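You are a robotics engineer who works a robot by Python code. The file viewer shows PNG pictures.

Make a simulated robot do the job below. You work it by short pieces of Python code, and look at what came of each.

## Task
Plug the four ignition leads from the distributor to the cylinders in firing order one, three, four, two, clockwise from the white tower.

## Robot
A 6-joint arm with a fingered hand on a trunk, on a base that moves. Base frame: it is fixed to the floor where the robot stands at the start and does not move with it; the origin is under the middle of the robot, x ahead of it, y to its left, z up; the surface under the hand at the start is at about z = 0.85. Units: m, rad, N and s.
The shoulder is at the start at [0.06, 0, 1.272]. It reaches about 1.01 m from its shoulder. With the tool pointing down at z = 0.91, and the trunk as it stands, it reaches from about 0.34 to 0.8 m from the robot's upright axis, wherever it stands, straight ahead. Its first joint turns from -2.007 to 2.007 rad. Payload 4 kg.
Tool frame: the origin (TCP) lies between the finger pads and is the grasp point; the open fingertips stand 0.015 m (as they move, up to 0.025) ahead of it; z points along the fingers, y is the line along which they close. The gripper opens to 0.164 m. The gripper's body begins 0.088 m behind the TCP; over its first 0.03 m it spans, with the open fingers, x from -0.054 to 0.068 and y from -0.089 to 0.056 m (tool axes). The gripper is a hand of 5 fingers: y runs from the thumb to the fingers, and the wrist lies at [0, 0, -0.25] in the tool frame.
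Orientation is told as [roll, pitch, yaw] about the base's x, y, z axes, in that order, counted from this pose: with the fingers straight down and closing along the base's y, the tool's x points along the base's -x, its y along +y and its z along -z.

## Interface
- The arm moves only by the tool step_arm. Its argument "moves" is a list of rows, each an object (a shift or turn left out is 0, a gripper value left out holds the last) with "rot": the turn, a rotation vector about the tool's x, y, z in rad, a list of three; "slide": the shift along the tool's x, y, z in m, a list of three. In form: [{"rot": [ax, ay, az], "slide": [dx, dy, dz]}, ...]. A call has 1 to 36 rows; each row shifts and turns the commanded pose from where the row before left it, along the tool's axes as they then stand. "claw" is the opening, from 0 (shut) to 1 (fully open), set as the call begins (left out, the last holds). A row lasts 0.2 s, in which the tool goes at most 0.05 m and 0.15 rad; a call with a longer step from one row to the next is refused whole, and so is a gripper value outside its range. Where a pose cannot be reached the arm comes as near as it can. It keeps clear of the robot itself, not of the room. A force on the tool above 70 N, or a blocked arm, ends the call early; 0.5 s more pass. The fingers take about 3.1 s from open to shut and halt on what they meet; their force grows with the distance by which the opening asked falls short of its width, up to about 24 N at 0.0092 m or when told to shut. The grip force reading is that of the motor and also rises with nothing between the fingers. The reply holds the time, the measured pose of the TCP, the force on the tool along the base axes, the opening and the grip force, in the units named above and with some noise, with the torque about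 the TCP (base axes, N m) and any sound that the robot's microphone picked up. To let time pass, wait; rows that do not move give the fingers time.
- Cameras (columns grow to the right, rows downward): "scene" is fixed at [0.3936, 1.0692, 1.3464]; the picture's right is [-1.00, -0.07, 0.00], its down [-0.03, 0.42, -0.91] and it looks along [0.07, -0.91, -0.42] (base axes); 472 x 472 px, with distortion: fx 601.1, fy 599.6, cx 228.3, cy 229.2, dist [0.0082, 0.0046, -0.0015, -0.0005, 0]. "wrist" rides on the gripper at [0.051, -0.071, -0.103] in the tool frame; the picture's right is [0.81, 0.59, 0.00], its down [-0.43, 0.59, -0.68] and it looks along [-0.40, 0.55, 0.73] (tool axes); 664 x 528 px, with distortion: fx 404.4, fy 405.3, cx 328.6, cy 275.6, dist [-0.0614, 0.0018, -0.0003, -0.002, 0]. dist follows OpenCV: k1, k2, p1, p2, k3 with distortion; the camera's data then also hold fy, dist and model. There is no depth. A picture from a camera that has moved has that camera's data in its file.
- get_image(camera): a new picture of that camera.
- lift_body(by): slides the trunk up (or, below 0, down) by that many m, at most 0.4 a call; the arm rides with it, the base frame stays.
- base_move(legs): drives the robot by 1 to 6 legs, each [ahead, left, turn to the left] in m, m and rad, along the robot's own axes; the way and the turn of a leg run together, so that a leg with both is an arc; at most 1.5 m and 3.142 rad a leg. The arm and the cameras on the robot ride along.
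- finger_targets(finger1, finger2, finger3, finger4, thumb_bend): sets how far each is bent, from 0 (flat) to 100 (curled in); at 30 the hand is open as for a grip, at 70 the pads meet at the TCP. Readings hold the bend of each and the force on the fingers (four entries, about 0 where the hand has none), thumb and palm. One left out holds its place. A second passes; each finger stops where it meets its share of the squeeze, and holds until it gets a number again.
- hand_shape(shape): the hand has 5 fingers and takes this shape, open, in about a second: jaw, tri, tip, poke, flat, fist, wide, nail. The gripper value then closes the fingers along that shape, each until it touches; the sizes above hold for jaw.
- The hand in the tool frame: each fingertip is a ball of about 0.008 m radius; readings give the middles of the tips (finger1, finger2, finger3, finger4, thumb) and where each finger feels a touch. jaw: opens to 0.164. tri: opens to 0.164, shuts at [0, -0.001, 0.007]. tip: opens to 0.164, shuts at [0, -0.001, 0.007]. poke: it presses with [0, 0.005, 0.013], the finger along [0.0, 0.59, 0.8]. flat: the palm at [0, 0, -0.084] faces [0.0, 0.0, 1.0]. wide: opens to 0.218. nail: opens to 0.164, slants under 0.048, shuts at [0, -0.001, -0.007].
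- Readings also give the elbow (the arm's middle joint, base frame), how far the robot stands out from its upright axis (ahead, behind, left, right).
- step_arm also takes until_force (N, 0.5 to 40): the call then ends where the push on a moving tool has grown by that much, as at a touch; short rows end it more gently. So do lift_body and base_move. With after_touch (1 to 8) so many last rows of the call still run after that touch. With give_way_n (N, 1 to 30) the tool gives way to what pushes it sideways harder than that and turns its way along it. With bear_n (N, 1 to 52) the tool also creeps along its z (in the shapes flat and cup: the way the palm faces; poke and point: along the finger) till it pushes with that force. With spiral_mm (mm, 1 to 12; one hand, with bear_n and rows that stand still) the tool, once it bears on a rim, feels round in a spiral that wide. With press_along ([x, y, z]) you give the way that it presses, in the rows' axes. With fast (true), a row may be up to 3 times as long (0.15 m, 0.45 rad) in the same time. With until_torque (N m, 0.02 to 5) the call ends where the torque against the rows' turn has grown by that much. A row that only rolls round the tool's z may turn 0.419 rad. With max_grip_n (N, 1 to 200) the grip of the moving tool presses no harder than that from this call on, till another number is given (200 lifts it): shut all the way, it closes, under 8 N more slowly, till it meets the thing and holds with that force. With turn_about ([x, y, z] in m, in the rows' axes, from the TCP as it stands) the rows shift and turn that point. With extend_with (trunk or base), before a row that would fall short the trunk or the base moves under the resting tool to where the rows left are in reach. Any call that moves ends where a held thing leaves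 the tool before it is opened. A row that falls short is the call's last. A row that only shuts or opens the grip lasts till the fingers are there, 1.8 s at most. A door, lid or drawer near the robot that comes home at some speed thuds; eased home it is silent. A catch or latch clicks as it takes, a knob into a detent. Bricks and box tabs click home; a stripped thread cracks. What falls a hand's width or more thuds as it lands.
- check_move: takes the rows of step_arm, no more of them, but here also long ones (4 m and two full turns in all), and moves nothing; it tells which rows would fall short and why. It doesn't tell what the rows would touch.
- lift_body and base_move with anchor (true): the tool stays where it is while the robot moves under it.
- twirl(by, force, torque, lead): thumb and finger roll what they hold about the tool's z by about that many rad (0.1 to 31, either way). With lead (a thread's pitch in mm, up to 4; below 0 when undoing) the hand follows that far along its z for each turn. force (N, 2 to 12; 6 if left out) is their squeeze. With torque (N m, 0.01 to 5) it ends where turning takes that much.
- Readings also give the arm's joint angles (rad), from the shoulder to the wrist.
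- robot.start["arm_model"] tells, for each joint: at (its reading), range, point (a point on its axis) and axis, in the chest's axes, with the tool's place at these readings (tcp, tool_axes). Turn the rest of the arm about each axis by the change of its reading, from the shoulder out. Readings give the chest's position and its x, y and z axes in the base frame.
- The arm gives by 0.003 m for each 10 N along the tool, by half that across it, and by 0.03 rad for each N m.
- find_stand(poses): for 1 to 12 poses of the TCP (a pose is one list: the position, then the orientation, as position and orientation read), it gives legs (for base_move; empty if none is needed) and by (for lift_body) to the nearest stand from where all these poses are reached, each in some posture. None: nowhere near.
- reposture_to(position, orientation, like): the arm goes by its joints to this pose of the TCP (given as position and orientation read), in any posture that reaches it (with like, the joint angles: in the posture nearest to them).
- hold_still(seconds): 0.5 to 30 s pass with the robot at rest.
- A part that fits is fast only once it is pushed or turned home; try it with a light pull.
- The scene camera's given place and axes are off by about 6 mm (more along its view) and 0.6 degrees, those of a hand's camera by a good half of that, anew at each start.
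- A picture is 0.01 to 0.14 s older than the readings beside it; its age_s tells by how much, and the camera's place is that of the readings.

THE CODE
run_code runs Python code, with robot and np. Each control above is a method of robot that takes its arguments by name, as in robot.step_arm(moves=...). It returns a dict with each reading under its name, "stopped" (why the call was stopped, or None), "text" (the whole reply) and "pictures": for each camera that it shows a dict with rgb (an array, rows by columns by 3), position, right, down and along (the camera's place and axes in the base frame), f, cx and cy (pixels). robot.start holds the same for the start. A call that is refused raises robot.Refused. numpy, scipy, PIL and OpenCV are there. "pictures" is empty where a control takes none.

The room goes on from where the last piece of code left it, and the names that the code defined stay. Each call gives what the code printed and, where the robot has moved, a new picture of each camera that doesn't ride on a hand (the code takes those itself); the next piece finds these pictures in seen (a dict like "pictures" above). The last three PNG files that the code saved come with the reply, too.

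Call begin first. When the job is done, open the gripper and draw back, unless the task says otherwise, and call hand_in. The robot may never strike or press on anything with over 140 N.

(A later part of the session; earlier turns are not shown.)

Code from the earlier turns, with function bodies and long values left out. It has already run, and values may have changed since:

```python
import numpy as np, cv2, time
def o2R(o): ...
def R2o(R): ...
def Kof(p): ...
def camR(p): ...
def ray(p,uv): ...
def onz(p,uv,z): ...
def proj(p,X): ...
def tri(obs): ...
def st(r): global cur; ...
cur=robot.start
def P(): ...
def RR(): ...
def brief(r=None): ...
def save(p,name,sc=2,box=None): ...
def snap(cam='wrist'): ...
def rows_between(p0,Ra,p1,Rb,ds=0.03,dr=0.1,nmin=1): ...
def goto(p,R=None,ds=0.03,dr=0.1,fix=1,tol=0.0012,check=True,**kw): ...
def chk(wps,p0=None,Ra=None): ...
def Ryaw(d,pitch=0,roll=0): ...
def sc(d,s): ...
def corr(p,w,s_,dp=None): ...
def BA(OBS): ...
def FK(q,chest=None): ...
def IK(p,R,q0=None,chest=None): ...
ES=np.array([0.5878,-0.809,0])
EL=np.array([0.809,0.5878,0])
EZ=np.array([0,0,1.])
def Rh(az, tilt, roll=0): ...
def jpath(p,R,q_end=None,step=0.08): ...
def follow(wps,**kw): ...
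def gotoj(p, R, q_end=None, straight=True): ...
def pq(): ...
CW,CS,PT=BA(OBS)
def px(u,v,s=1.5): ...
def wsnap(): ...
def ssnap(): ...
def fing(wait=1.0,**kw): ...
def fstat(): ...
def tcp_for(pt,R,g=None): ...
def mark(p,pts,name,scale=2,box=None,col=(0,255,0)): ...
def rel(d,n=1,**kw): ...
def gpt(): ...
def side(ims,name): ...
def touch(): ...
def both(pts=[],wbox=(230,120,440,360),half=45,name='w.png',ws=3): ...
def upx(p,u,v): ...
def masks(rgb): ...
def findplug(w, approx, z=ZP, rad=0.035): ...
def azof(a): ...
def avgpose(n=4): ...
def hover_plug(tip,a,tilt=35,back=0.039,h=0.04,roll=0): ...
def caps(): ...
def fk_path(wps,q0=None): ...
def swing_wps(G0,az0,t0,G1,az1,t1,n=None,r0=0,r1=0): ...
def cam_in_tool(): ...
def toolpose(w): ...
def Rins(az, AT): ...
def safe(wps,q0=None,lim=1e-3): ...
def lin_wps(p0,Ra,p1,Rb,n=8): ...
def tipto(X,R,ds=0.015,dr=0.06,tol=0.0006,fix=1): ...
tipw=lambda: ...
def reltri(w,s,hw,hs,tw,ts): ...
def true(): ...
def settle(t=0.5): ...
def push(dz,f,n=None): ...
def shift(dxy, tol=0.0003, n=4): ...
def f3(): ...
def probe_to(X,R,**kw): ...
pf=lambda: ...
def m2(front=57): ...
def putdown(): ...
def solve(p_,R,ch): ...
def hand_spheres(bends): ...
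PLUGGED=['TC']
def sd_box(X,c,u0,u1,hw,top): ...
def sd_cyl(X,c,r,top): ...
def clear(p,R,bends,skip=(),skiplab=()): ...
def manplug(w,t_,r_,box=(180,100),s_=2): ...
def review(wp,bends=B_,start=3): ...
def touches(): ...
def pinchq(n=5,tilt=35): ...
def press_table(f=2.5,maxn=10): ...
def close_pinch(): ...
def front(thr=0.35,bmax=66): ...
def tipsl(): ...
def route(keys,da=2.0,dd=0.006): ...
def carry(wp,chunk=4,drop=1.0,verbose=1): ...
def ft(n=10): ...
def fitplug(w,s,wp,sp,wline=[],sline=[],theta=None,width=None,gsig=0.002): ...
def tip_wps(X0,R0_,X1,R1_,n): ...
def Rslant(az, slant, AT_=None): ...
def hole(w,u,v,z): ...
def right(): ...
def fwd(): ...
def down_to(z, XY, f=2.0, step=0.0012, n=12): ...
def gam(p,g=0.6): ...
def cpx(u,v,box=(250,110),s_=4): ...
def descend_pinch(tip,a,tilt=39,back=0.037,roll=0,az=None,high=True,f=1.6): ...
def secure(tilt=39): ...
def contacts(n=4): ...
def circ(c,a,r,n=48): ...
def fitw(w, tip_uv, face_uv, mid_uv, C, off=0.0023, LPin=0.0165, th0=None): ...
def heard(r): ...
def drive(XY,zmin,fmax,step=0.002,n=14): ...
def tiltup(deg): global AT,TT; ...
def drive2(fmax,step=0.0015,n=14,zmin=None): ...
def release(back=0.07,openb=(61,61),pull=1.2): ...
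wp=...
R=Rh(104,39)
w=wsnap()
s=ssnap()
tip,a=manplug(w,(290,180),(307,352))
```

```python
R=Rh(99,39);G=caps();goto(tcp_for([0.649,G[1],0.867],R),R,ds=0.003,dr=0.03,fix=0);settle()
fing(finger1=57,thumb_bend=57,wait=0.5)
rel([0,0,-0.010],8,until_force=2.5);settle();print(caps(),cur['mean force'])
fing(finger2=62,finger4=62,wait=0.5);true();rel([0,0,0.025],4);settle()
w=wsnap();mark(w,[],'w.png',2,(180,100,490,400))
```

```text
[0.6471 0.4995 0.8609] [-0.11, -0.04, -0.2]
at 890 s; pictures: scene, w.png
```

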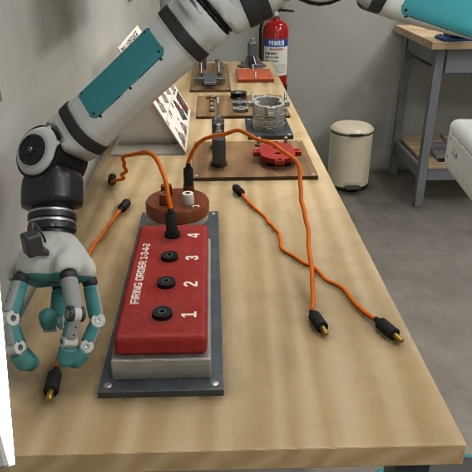

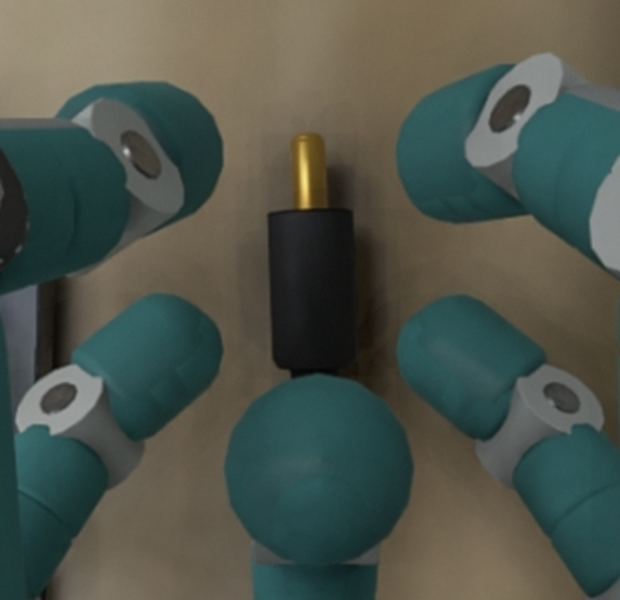

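```python
tip,a=manplug(w,(308,134),(314,371))
descend_pinch(tip,a,back=0.0365,high=False);secure()
```

```text
[0.6421 0.5394 0.8587] 100.15515267154309 len 0.0494829255748489
xy err [-1.2  1.2]
xy err [ 1.1 -1.4]
press [0.6494 0.5015 0.8572] [0.1, 1.6, 0.0, 2.0, 0.1, 0.0] [-0.56, 0.22, 3.04]
bend [56.0, 66.0, 100.0, 68.0, 56.0] ff [0.0, 5.7, 0.0, 3.1, 0.0, 0.0] tips(s,l,z)mm [[28.8, 20.8, 7.1], [-4.9, 16.4, 7.0], [21.5, 1.0, -46.9], [-4.3, -13.6, 6.3], [30.1, -22.0, 7.3]]
[-0.64, -0.33, 1.89]
bend [56.0, 66.0, 100.0, 70.0, 56.0] ff [0.1, 7.8, 0.0, 7.5, 0.0, 0.1] tips(s,l,z)mm [[28.8, 20.8, 7.1], [-2.9, 15.3, 6.7], [21.5, 1.0, -46.9], [-1.0, -11.3, 4.6], [30.1, -22.0, 7.3]]
[0.03, -0.32, 0.52]
bend [56.0, 65.0, 100.0, 72.0, 56.0] ff [0.0, 8.7, 0.0, 8.6, 0.0, 0.0] tips(s,l,z)mm [[28.8, 20.8, 7.1], [-3.5, 17.3, 6.6], [21.5, 1.0, -46.9], [0.7, -8.6, 1.3], [30.1, -22.0, 7.3]]
contact down f2,f4, sep, z2,z4 (mm) [ 6.7  1.8 17.3  6.3  2.9] [0.1, 8.7, 0.1, 8.7, 0.0, 0.0]
bend [65.0, 65.0, 100.0, 71.0, 65.0] ff [4.5, 7.3, 0.0, 10.6, 0.1, 0.1] tips(s,l,z)mm [[15.7, 10.4, 6.0], [-4.2, 16.4, 8.2], [21.5, 1.0, -46.9], [-2.1, -9.5, 2.9], [14.6, -11.0, 7.5]]
bend [65.0, 65.0, 100.0, 71.0, 66.0] ff [4.6, 7.4, 0.0, 10.2, 0.1, 0.1] tips(s,l,z)mm [[13.8, 11.7, 8.6], [-5.1, 17.3, 6.5], [21.5, 1.0, -46.9], [-2.8, -10.3, 3.1], [13.9, -10.3, 6.7]]
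F [-0.0733  0.22   -0.19  ] T [ 0.01    0.0067 -0.01  ] sdT [0.0082 0.0205 0.0216]
contacts s,l,z [[10.2, 6.1, 10.0], [-4.6, 12.6, 6.0], [nan, nan, nan], [-2.3, -4.8, 4.1], [nan, nan, nan]]
at 917 s; pictures: scene, w.png
```

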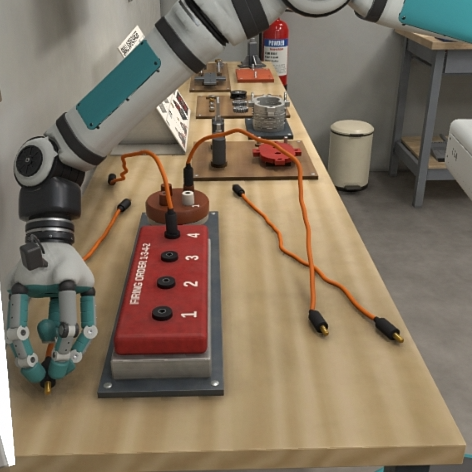

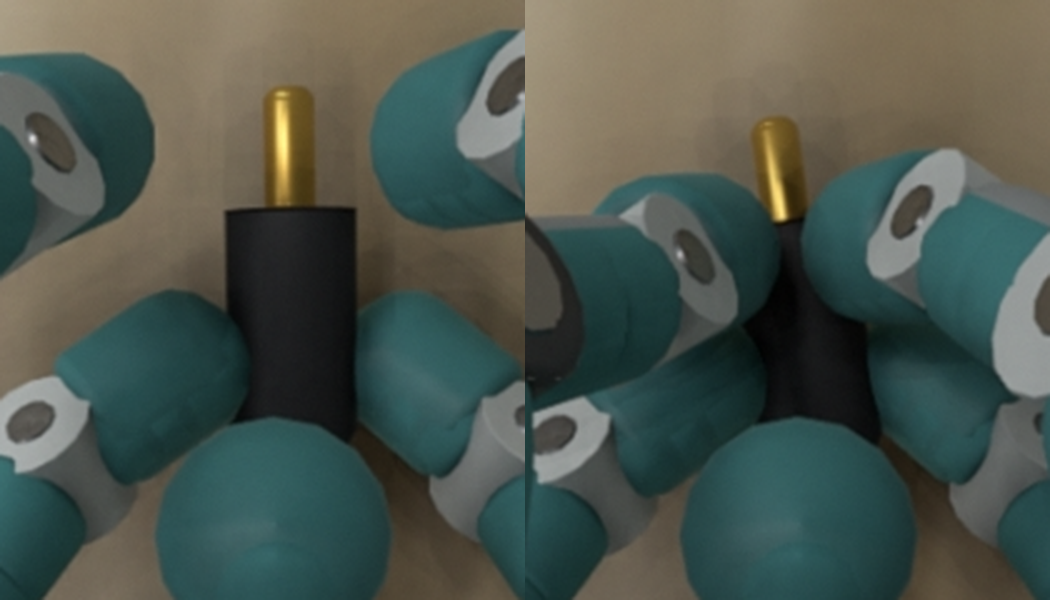

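```python
fing(finger1=60,thumb_bend=60,wait=0.5)
for i in range(4):
    fing(finger2=70,finger4=70,wait=0.5);t=tipsl();print(cur['bend'],cur['finger forces'],np.round(t[[1,3]],1).tolist())
pinchq(3,39)
mark(wsnap(),[],'w.png',2.5,(230,120,440,360))
```

```text
[61.0, 65.0, 100.0, 68.0, 60.0] [0.0, 2.6, 0.0, 2.6, 0.0, 0.0] [[-7.2, 14.5, 10.4], [-1.3, -14.0, 4.9]]
[61.0, 69.0, 100.0, 62.0, 60.0] [0.0, 3.4, 0.0, 3.6, 0.0, 0.1] [[-0.2, 9.9, 7.0], [-11.2, -16.2, 11.8]]
[61.0, 70.0, 100.0, 64.0, 60.0] [0.0, 4.3, 0.1, 4.9, 0.1, 0.0] [[-7.8, 5.6, 5.9], [1.4, -18.0, 11.1]]
[61.0, 70.0, 100.0, 70.0, 60.0] [0.0, 6.3, 0.0, 0.1, 0.1, 0.1] [[-3.7, 7.1, 7.6], [-8.6, -4.2, 6.5]]
no touch
at 926 s; pictures: scene, w.png
```

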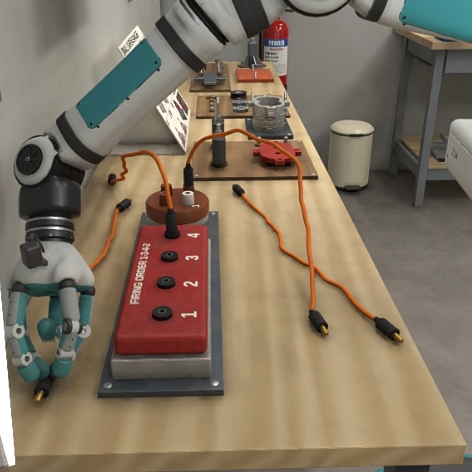

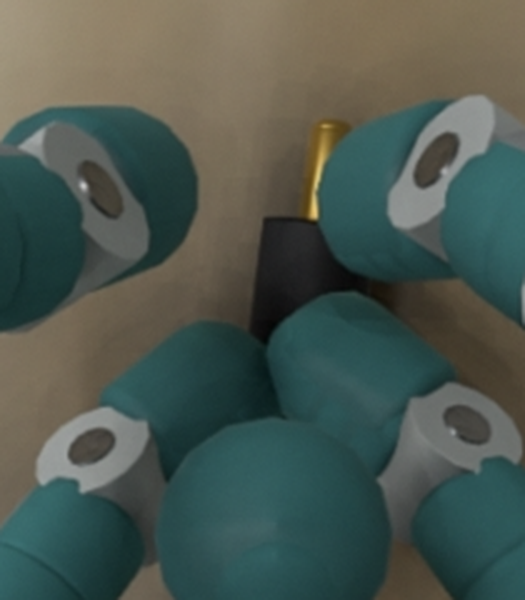

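```python
fing(finger1=57,thumb_bend=57,finger2=61,finger4=61,wait=1.0);true();rel([0,0,0.015],3);settle()
w=wsnap();mark(w,[],'w.png',2,(180,100,490,400))
```

```text
at 930 s; pictures: scene, w.png
```

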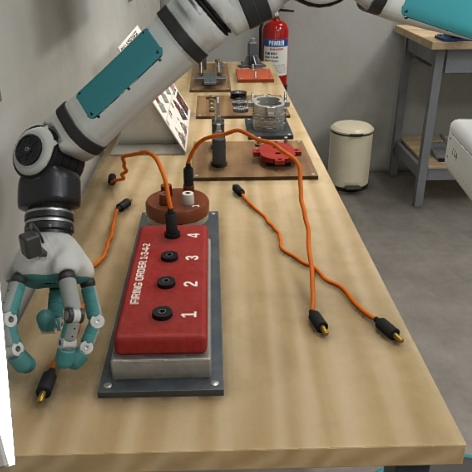

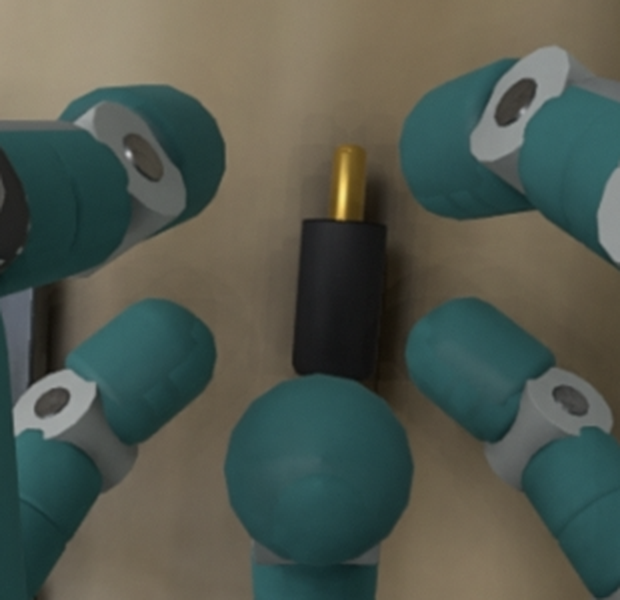

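```python
def midl():
    t=tipsl();return (t[1,1]+t[3,1])/2
def squeeze(fmin=7.4,n=5):
    for i in range(n):
        ff=cur['finger forces'];m=midl();f=min(ff[1],ff[3])
        if f>=fmin and abs(m)<1.6: break
        if f>=9.3: break
        kw={'finger2':100} if m>0.5 else {'finger4':100} if m<-0.5 else {'finger2':100,'finger4':100}
        fing(wait=0.5,**kw);t=tipsl();print(list(kw),cur['bend'][1],cur['bend'][3],cur['finger forces'][1],cur['finger forces'][3],np.round(t[[1,3]],1).tolist())
    true()
def grip(tilt=39):
    fing(finger2=100,finger4=100,wait=0.5);fstat()
    squeeze(6.0,3)
    rel([0,0,0.005],3);rel([0,0,0.007],3);settle();squeeze();pinchq(3,tilt)
    return mark(wsnap(),[],None,2.5,(230,120,440,360))
def frontpair(i1=None,b=66):
    fing(finger1=61,thumb_bend=61,wait=1.0);fing(finger1=64,thumb_bend=64,wait=0.5);fing(finger1=65,thumb_bend=65,wait=0.5);fstat()
    if b>65: fing(finger1=b,thumb_bend=b,wait=0.5);fstat()
    ft(3)
    side(([i1] if i1 else [])+[mark(wsnap(),[],None,2.5,(230,120,440,360))],'w.png')
tip,a=manplug(w,(350,146),(336,376))
descend_pinch(tip,a,back=0.0365,high=False)
i0=mark(wsnap(),[],None,2.5,(230,120,440,360))
i1=grip();side([i0,i1],'w.png')
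```

```text
[0.6506 0.5427 0.8587] 96.3062169044252 len 0.048510995544229656
xy err [-0.2  0.4]
press [0.6546 0.5056 0.8585] [0.1, 3.2, 0.0, 1.8, 0.1, 0.1] [-0.5, -0.02, 4.98]
bend [56.0, 67.0, 100.0, 67.0, 56.0] ff [0.0, 6.3, 0.1, 4.8, 0.0, 0.0] tips(s,l,z)mm [[29.5, 21.9, 6.8], [-2.6, 15.6, 5.4], [21.5, 1.0, -46.9], [-3.1, -14.8, 6.1], [29.7, -20.9, 5.4]]
['finger2', 'finger4'] 67.0 69.0 8.9 8.1 [[-1.6, 15.1, 5.9], [-2.6, -13.8, 4.0]]
contact down f2,f4, sep, z2,z4 (mm) [ 7.   4.2 17.4  6.7  3.8] [0.0, 8.2, 0.0, 8.2, 0.1, 0.0]
at 953 s; pictures: scene, w.png
```

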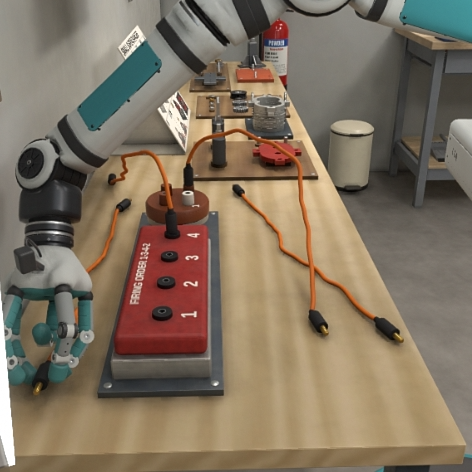

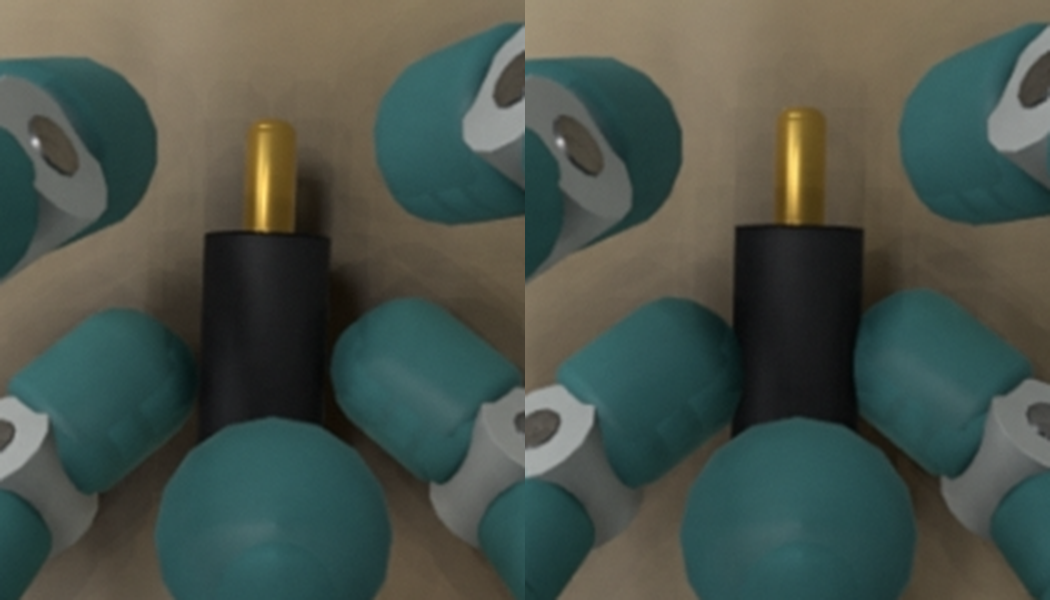

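```python
frontpair()
ff=cur['finger forces']
if min(ff[1],ff[3])>6 and ff[0]+ff[4]>2:
    wp=route([(caps(),96.3,39),([0.645,0.49,0.955],98,34),([0.54,0.40,0.962],116,28)],dd=0.007)
    review(wp);ok=carry(wp,chunk=5,drop=0.8)
```

```text
bend [66.0, 67.0, 100.0, 68.0, 65.0] ff [2.4, 6.6, 0.0, 9.1, 0.0, 0.1] tips(s,l,z)mm [[12.9, 9.4, 6.0], [-2.8, 14.8, 5.7], [21.5, 1.0, -46.9], [-3.7, -13.9, 5.0], [15.5, -11.0, 7.3]]
bend [65.0, 67.0, 100.0, 68.0, 67.0] ff [2.6, 6.9, 0.0, 8.6, 1.0, 0.0] tips(s,l,z)mm [[13.7, 10.0, 7.4], [-4.4, 15.1, 5.6], [21.5, 1.0, -46.9], [-3.7, -13.9, 5.0], [13.3, -10.1, 6.8]]
F [-0.1467  0.0267 -0.1133] T [ 0.0167 -0.0033 -0.0167] sdT [0.0125 0.0094 0.0047]
contacts s,l,z [[9.5, 6.7, 10.8], [-3.8, 9.6, 7.0], [nan, nan, nan], [-3.5, -8.4, 4.0], [10.6, -3.8, 10.1]]
[[-0.1476  1.1273  1.1626  0.8288  1.0096  0.4626]
 [-0.1495  1.0451  1.2117  0.7756  1.023   0.5034]
 [-0.1516  0.9687  1.2482  0.7211  1.0436  0.5471]
 [-0.141   0.904   1.3173  0.676   1.0604  0.5152]
 [-0.122   0.8458  1.4107  0.6343  1.0673  0.4343]
 [-0.103   0.7886  1.5016  0.5898  1.0689  0.3551]
 [-0.0836  0.7318  1.5907  0.5431  1.0652  0.2771]]
min j6 1.0095865933174688 max step 0.019460982091070278
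{'wall': (12.9, 'wrist'), 'cover': (22.2, 'f4.1')}
0 [0.651 0.501 0.904] [2.5, 6.9, 0.1, 8.6, 1.0] z [6.9, 4.8] sep 29.0 l 0.6
5 [0.648 0.493 0.937] [2.7, 6.9, 0.1, 8.4, 1.3] z [7.1, 4.5] sep 29.0 l 0.6
10 [0.633 0.479 0.959] [2.3, 6.8, 0.0, 8.0, 1.0] z [5.9, 4.4] sep 27.2 l -0.3
15 [0.61  0.458 0.96 ] [2.2, 6.8, 0.0, 7.9, 1.1] z [6.1, 4.1] sep 27.2 l -0.3
20 [0.582 0.435 0.963] [2.3, 6.8, 0.1, 7.9, 1.0] z [5.5, 4.4] sep 27.2 l -0.3
25 [0.557 0.413 0.965] [2.1, 6.7, 0.0, 8.0, 1.1] z [6.1, 3.8] sep 27.2 l -0.3
30 [0.541 0.4   0.965] [2.1, 6.9, 0.0, 7.9, 1.1] z [5.7, 4.2] sep 27.2 l -0.3
at 970 s; pictures: scene, w.png
```

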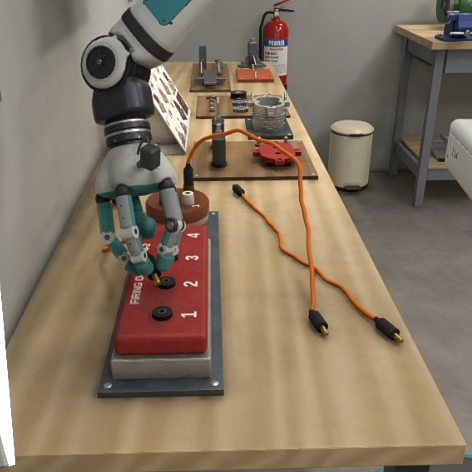

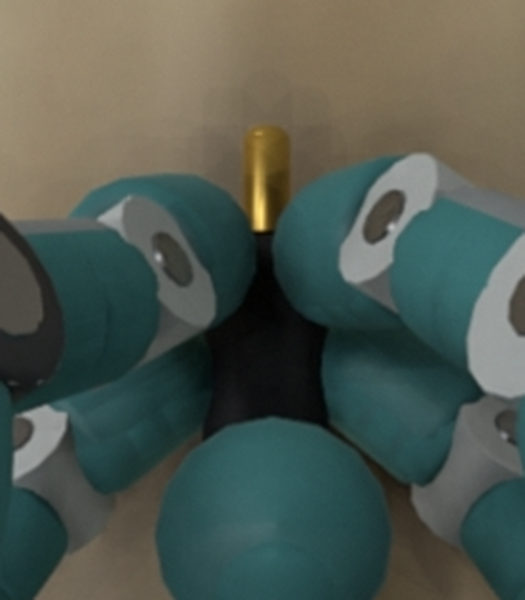

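```python
H=PT['c3'].copy();H[2]=0.9265
wp=route([(caps(),116,28),([0.537,0.36,0.975],119,3),(H+[0,0.006,0.058],125,-45)],dd=0.006)
review(wp);ok=carry(wp,chunk=5,drop=0.7)
ft(3)
w,s=both([H],wbox=(270,60,400,280),ws=3.27,half=60)
```

```text
[[-0.0806  0.6913  1.6367  0.4919  1.0471  0.2659]
 [-0.132   0.612   1.7094  0.299   0.9298  0.4002]
 [-0.1898  0.5473  1.7839  0.0679  0.827   0.5803]
 [-0.2575  0.508   1.8539 -0.2107  0.7497  0.8218]
 [-0.3255  0.49    1.9218 -0.5314  0.7184  1.1146]
 [-0.3898  0.4964  1.9847 -0.8586  0.7462  1.4239]
 [-0.4458  0.5296  2.0385 -1.147   0.8327  1.7049]]
min j6 0.7184170976597437 max step 0.05538635664512237
{}
0 [0.539 0.384 0.97 ] [2.2, 6.8, 0.0, 7.8, 1.1] z [5.9, 4.4] sep 27.2 l -0.3
5 [0.537 0.371 0.974] [2.2, 6.7, 0.1, 7.7, 1.1] z [5.1, 4.7] sep 27.2 l -0.3
10 [0.536 0.358 0.977] [2.3, 6.7, 0.0, 7.6, 1.0] z [5.8, 5.0] sep 27.2 l -0.3
15 [0.537 0.349 0.979] [2.3, 6.8, 0.1, 7.7, 1.2] z [5.8, 5.0] sep 27.2 l -0.3
20 [0.536 0.336 0.98 ] [2.3, 6.7, 0.0, 7.6, 1.1] z [6.5, 5.3] sep 27.2 l -0.3
25 [0.534 0.323 0.981] [2.4, 6.6, 0.1, 7.7, 1.0] z [5.6, 3.8] sep 27.2 l -0.3
30 [0.534 0.311 0.983] [2.5, 6.5, 0.1, 7.6, 1.1] z [5.9, 4.9] sep 27.2 l -0.3
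35 [0.533 0.304 0.985] [2.6, 6.5, 0.1, 7.8, 1.1] z [6.2, 5.8] sep 27.2 l -0.3
F [-0.0267 -0.07   -0.3167] T [ 0.05    0.02   -0.0133] sdT [0.0082 0.0082 0.0094]
contacts s,l,z [[9.7, 6.4, 12.3], [-3.6, 9.0, 6.1], [nan, nan, nan], [-3.5, -8.5, 5.2], [10.9, -4.2, 9.8]]
at 984 s; pictures: scene, w.png
```

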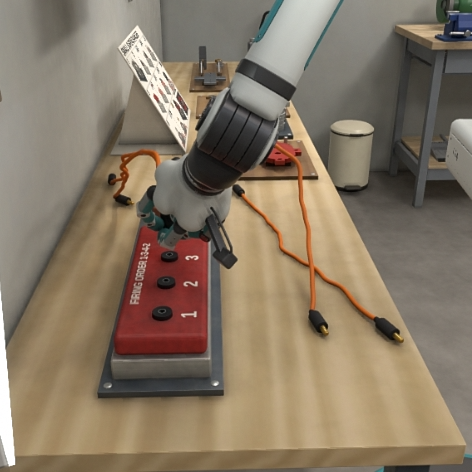

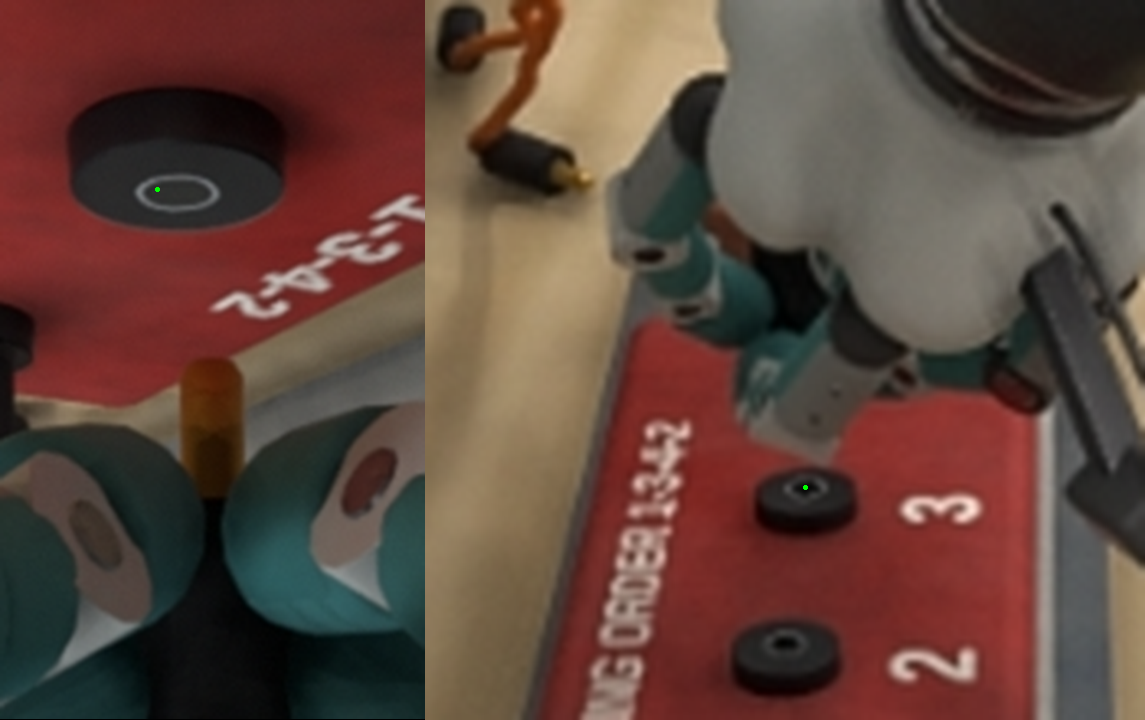

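```python
C=contacts();TT,AT=fitw(w,(211,357),(212,497),(218,690),C)
R=Rins(125,AT);print(clear(H-R@TT,R,[66,67,100,67,66])[:3])
settle();wp=tip_wps(tipw(),RR(),H+right()*0.0015+[0,0,0.006],R,8);carry(wp,chunk=4,drop=0.6)
def lookw(pts=[],box=(280,100,400,250),sc_=5):
    w=wsnap();w['box']=box;w['sc']=sc_;w['off']=0;mark(gam(w,0.75),pts,'w.png',sc_,box);return w
w=lookw([H,tipw()])
```

```text
tip(s,l,z)mm [20.3  0.7 31.7] theta,phi [44.2 -1. ] pinch from tip 35.7 res [ 0.  -0.  -0.5  0.8 -0.3  0. ]
[(11.2, 'c3', 'f5.tip'), (15.9, 'cover', 'f5.tip'), (19.7, 'c2', 'f1.1')]
0 [0.533 0.301 0.977] [2.5, 6.5, 0.0, 7.8, 1.2] z [5.7, 5.5] sep 27.2 l -0.3
4 [0.531 0.297 0.969] [2.5, 6.7, 0.0, 7.8, 1.1] z [5.9, 5.3] sep 27.2 l -0.3
at 990 s; pictures: scene, w.png
```

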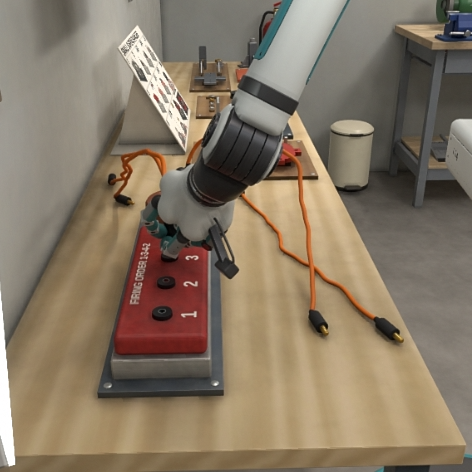

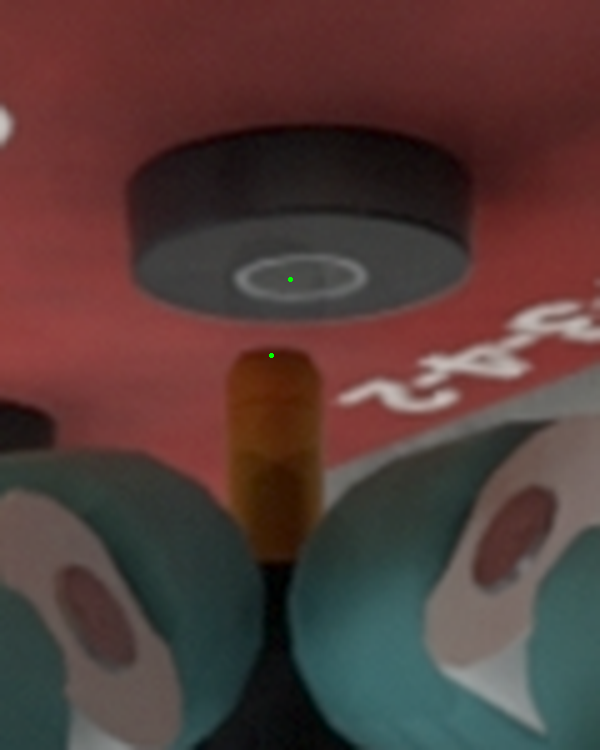

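```python
zh=0.9266
X0=H+right()*0.0007+fwd()*0.0008
print(shift(X0[:2],tol=0.0005,n=3)-X0)
down_to(zh-0.005,X0,f=1.5)
w=lookw()
```

```text
[-0.0004  0.0003  0.0052]
depth -6.1 xy [ 1.  -0.1] F [-0.06, -0.27, -0.75] [2.5, 6.6, 0.0, 7.8, 1.1] []
depth -4.0 xy [ 0.1 -0.2] F [-0.05, 0.01, -0.67] [2.4, 6.6, 0.1, 7.8, 1.1] []
depth -1.0 xy [ 0.7 -0.9] F [-0.37, 0.22, -0.51] [2.5, 6.5, 0.0, 7.8, 1.1] []
depth -0.0 xy [0.4 0.2] F [-0.13, -0.25, -0.09] [2.2, 6.8, 0.0, 7.9, 1.1] []
depth 0.6 xy [-0.2 -0.1] F [0.19, 0.02, -0.21] [2.3, 6.7, 0.1, 7.9, 1.1] []
depth 1.2 xy [-0.7  0.7] F [-0.54, 0.32, 1.12] [2.2, 7.0, 0.0, 8.1, 1.2] []
depth 1.4 xy [-0.7  0.8] F [0.08, 0.03, 2.49] [2.3, 7.4, 0.1, 8.5, 1.2] []
at 998 s; pictures: scene, w.png
```

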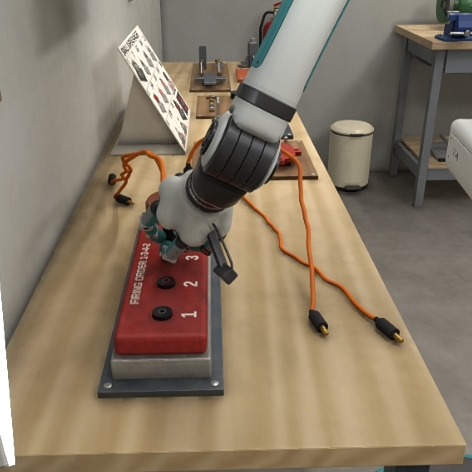

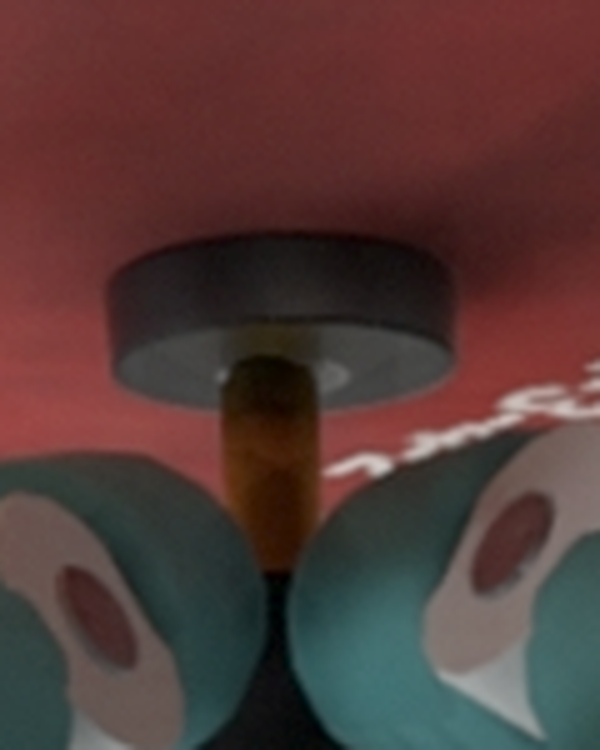

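```python
X0=tipw()+right()*0.0009+fwd()*0.002
rel([0,0,0.002],2);settle()
print(shift(X0[:2],tol=0.0005,n=3)-X0)
down_to(zh-0.005,X0,f=1.8)
w=lookw()
```

```text
[-0.0005 -0.0006  0.0027]
depth 0.2 xy [-0.1 -0.2] F [0.08, 0.09, -0.4] [2.6, 7.0, 0.1, 8.2, 1.2] []
depth 2.7 xy [-0.2  0. ] F [0.23, -0.04, -0.21] [2.6, 7.1, 0.0, 8.2, 1.1] []
depth 3.9 xy [-0.4 -1.3] F [-0.25, 0.18, -0.22] [2.5, 7.0, 0.0, 8.1, 1.0] []
depth 4.5 xy [ 0.3 -0.5] F [-0.18, -0.82, 1.08] [0.1, 7.8, 0.0, 7.3, 2.0] []
depth 6.1 xy [-0.5  1.4] F [0.41, -0.91, 2.82] [0.2, 7.7, 0.0, 8.3, 0.4] []
at 1008 s; pictures: scene, w.png
```

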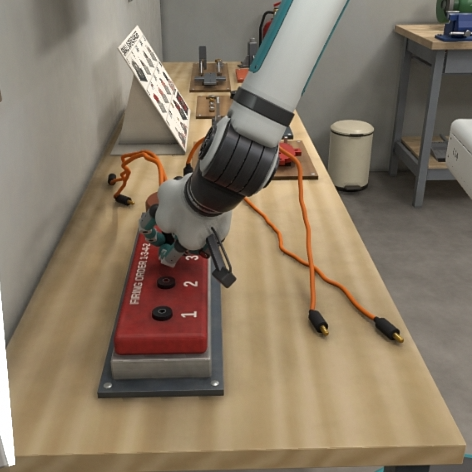

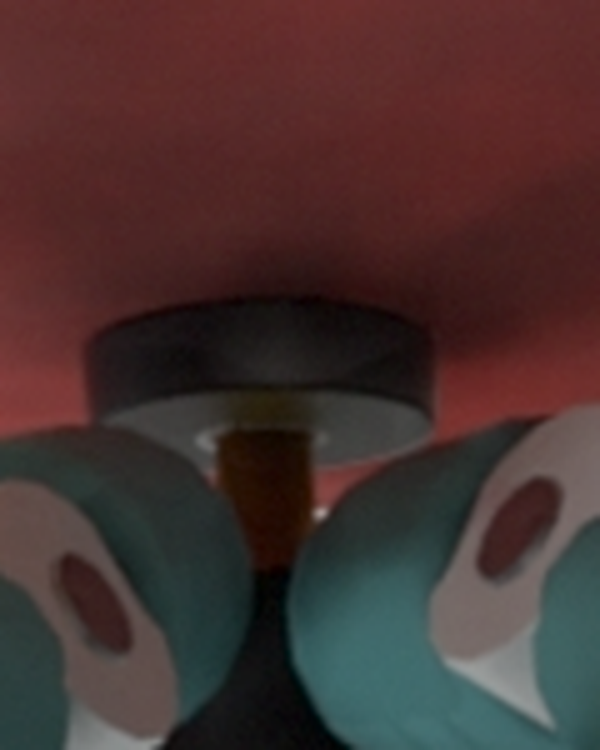

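```python
drive2(7,step=0.002,n=4,zmin=zh-0.0095)
fing(finger1=64.5,thumb_bend=64.5,wait=0.5);true()
tiltup(6)
snapd=drive2(19,step=0.002,n=14,zmin=zh-0.024)
mark(gam(wsnap()),[],'w.png',4,(270,130,410,280))
```

```text
depth 7.1 xy [0.5367 0.296 ] F [-0.06, -0.03, 4.32] [0.5, 8.4, 0.0, 8.8, 0.5] []
depth 9.7 xy [0.537  0.2952] F [0.45, -0.94, 3.01] [0.2, 8.2, 0.1, 8.6, 0.5] []
tilted [0.8, -1.54, 1.14] [0.1, 7.3, 0.1, 8.1, 0.1, 0.0] [-0.0003  0.0014 -0.0002]
depth 10.7 xy [0.5383 0.2949] F [0.28, -0.87, 4.31] [0.1, 8.1, 0.0, 8.6, 0.1] []
depth 11.2 xy [0.5373 0.2948] F [-0.64, -0.15, 6.69] [0.1, 9.1, 0.1, 9.5, 0.1] []
depth 11.3 xy [0.5383 0.2949] F [-1.14, -0.17, 8.66] [0.0, 9.3, 0.0, 10.3, 0.0] []
depth 12.2 xy [0.5387 0.2945] F [-0.25, 0.52, 11.01] [0.0, 10.2, 0.1, 10.3, 0.0] []
depth 15.9 xy [0.5375 0.2953] F [-1.22, 1.19, 14.03] [0.0, 10.8, 0.0, 11.2, 0.0] []
depth 18.4 xy [0.5361 0.2964] F [0.32, -0.5, 10.34] [0.0, 9.5, 0.0, 9.6, 0.2] ['heard: snap']
at 1020 s; pictures: scene, w.png
```

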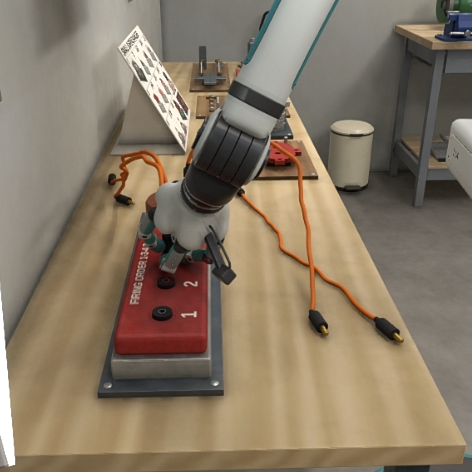

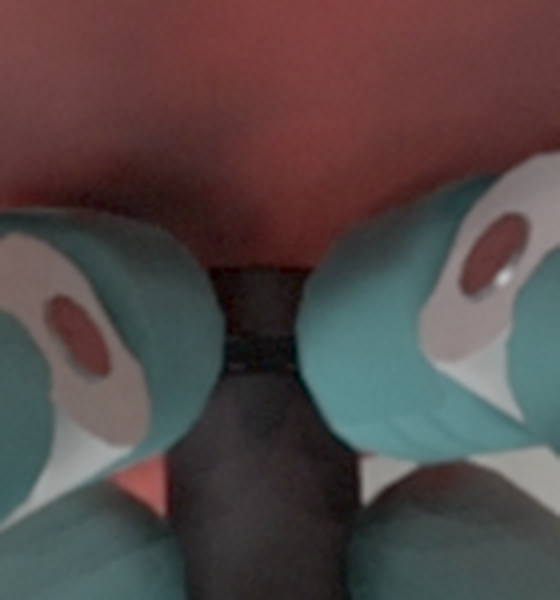

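```python
rel([0,0,-0.0015]);settle();print(cur['mean force'])
i1=release();PLUGGED.append('c3')
fing(finger1=40,thumb_bend=40,wait=0)
goto(P()+[-0.03,0.02,0.14],RR(),fix=0);settle()
gotoj([0.52,0.25,1.22],Rh(180,0),[-0.0,0.5,0,1.6,0,1.0,-0.6]);settle();pq()
gotoj([0.60,0.10,1.20],Rh(200,0));settle();pq()
w=wsnap();s=ssnap();side([mark(w,[],None,1.5),mark(s,[],None,4,(80,110,240,290))],'w.png');VW1=w
```

```text
[-0.46, -0.25, 11.47]
pull [0.1, -0.86, -3.67] []
None
None
q [0.007, 0.188, 0.0, 1.653, 0.005, 1.293, -0.63]
q [0.253, 0.494, 0.0, 1.278, 0.0, 1.372, -1.232]
at 1046 s; pictures: scene, w.png
```

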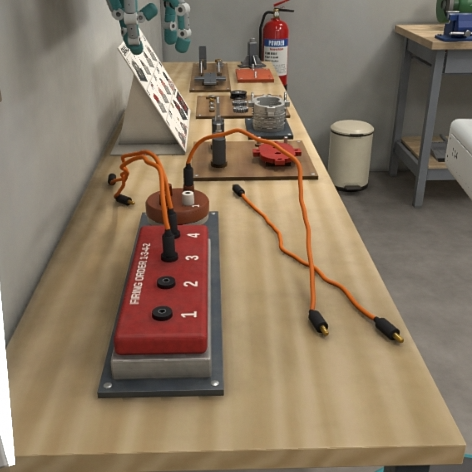

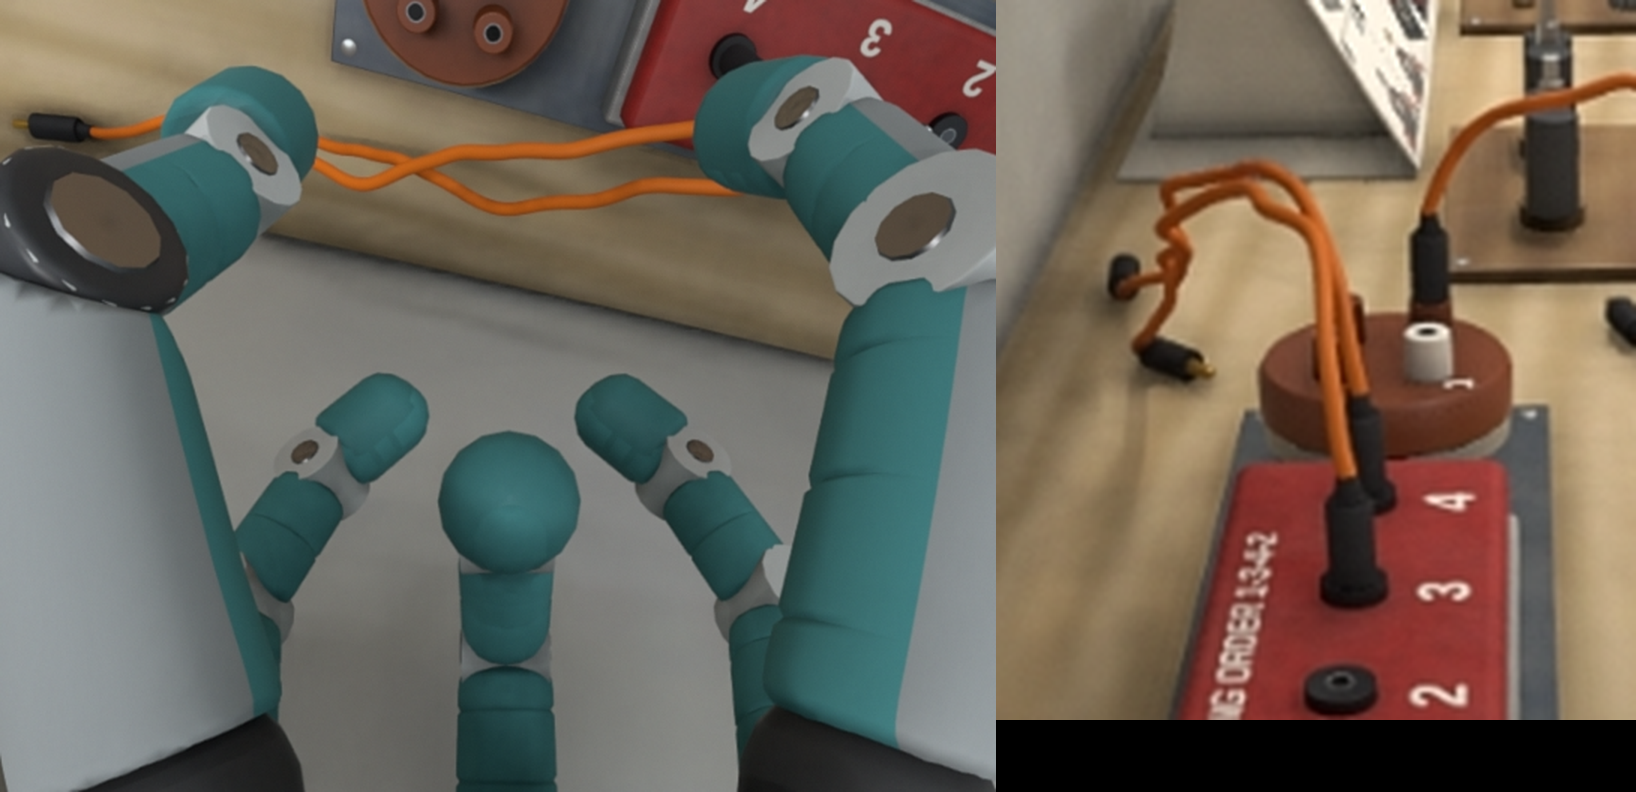

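```python
import inspect
print(ES,EL,EZ)
w=wsnap();s=ssnap()
mark(gam(w,0.8),[],'w.png',1.5);mark(s,[],'s.png',2)
```

```text
[ 0.5878 -0.809   0.    ] [0.809  0.5878 0.    ] [0. 0. 1.]
at 1046 s; pictures: w.png, s.png
```

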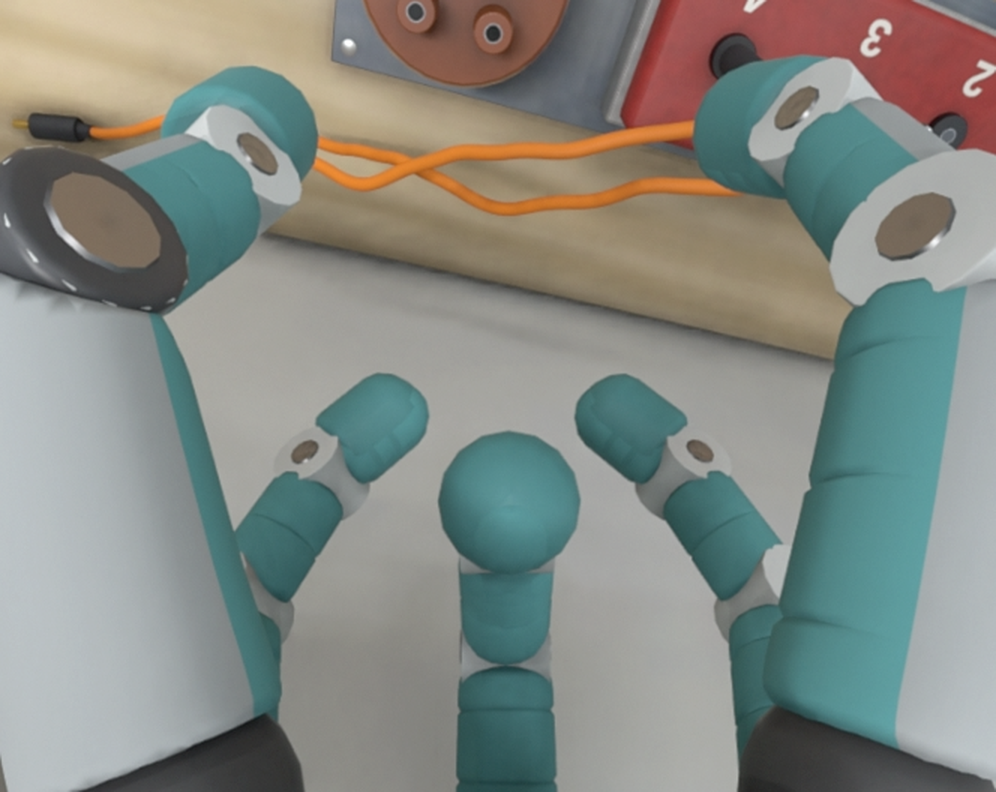

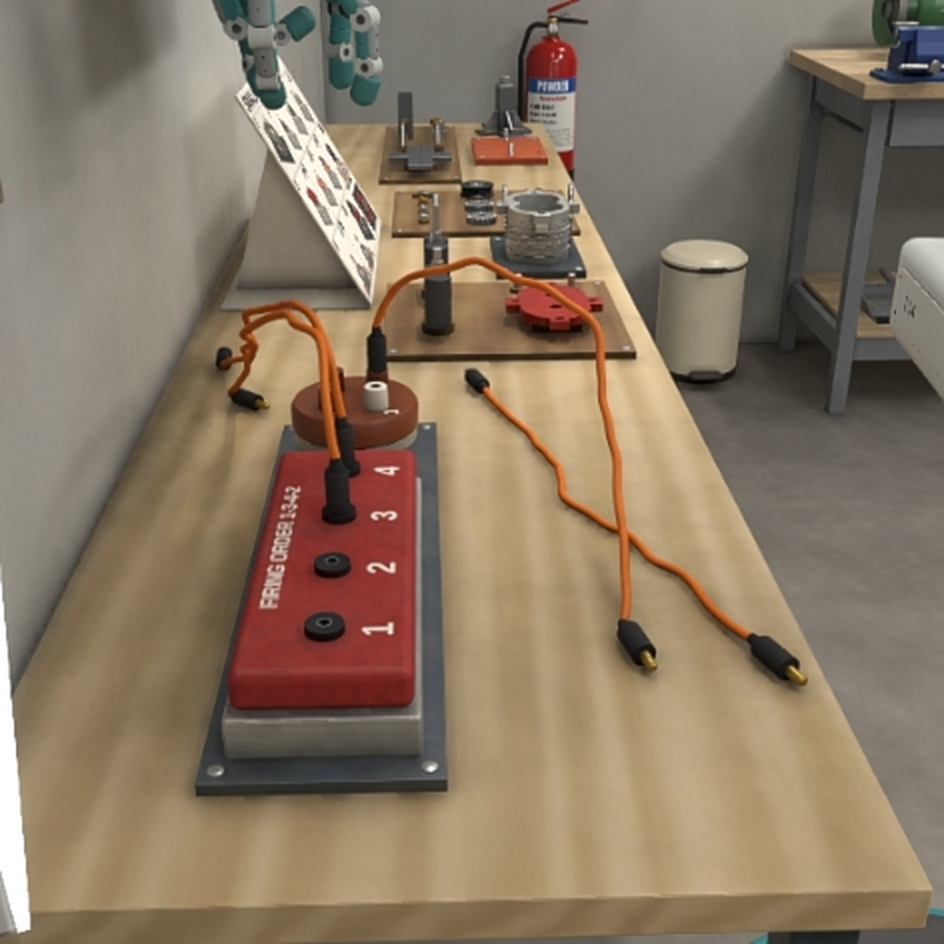

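```python
print(P(),cur['bend']); print([k for k in cur.keys()])
R=Rh(200,0)
goto([0.60,-0.02,1.17],R,fix=0);settle();VW2=wsnap();pq()
goto([0.61,-0.12,1.15],R,fix=0);settle();VW3=wsnap();pq()
mark(gam(VW2,0.8),[],'w2.png',1.5);mark(gam(VW3,0.8),[],'w3.png',1.5)
s=ssnap();mark(gam(s,0.8),[],'s.png',6,(90,120,220,270))
```

```text
[0.6014 0.1    1.2   ] [40.0, 61.0, 100.0, 61.0, 41.0]
['stopped', 'text', 'clock', 'position', 'orientation', 'ft_force', 'mean force', 'torque', 'gripper_width', 'grasp_force', 'shape', 'bend', 'finger forces', 'fingertips', 'joint angles', 'elbow', 'trunk travel left (down, up)', 'robot x, y, heading', 'stands out', 'chest position', 'chest axes', 'pictures']
STOPPED stopped in row 5: the force on the tool passed its limit at 79 N (the readings are from after the stop); the commanded pose is now the measured one
q [0.267, 0.503, 0.0, 1.307, -0.131, 1.271, -1.239]
STOPPED stopped in row 4: the force on the tool passed its limit at 82 N (the readings are from after the stop); the commanded pose is now the measured one
q [0.262, 0.52, 0.0, 1.304, -0.225, 1.229, -1.201]
at 1051 s; hardest force stop 82 N; pictures: scene, w2.png, w3.png, s.png
```

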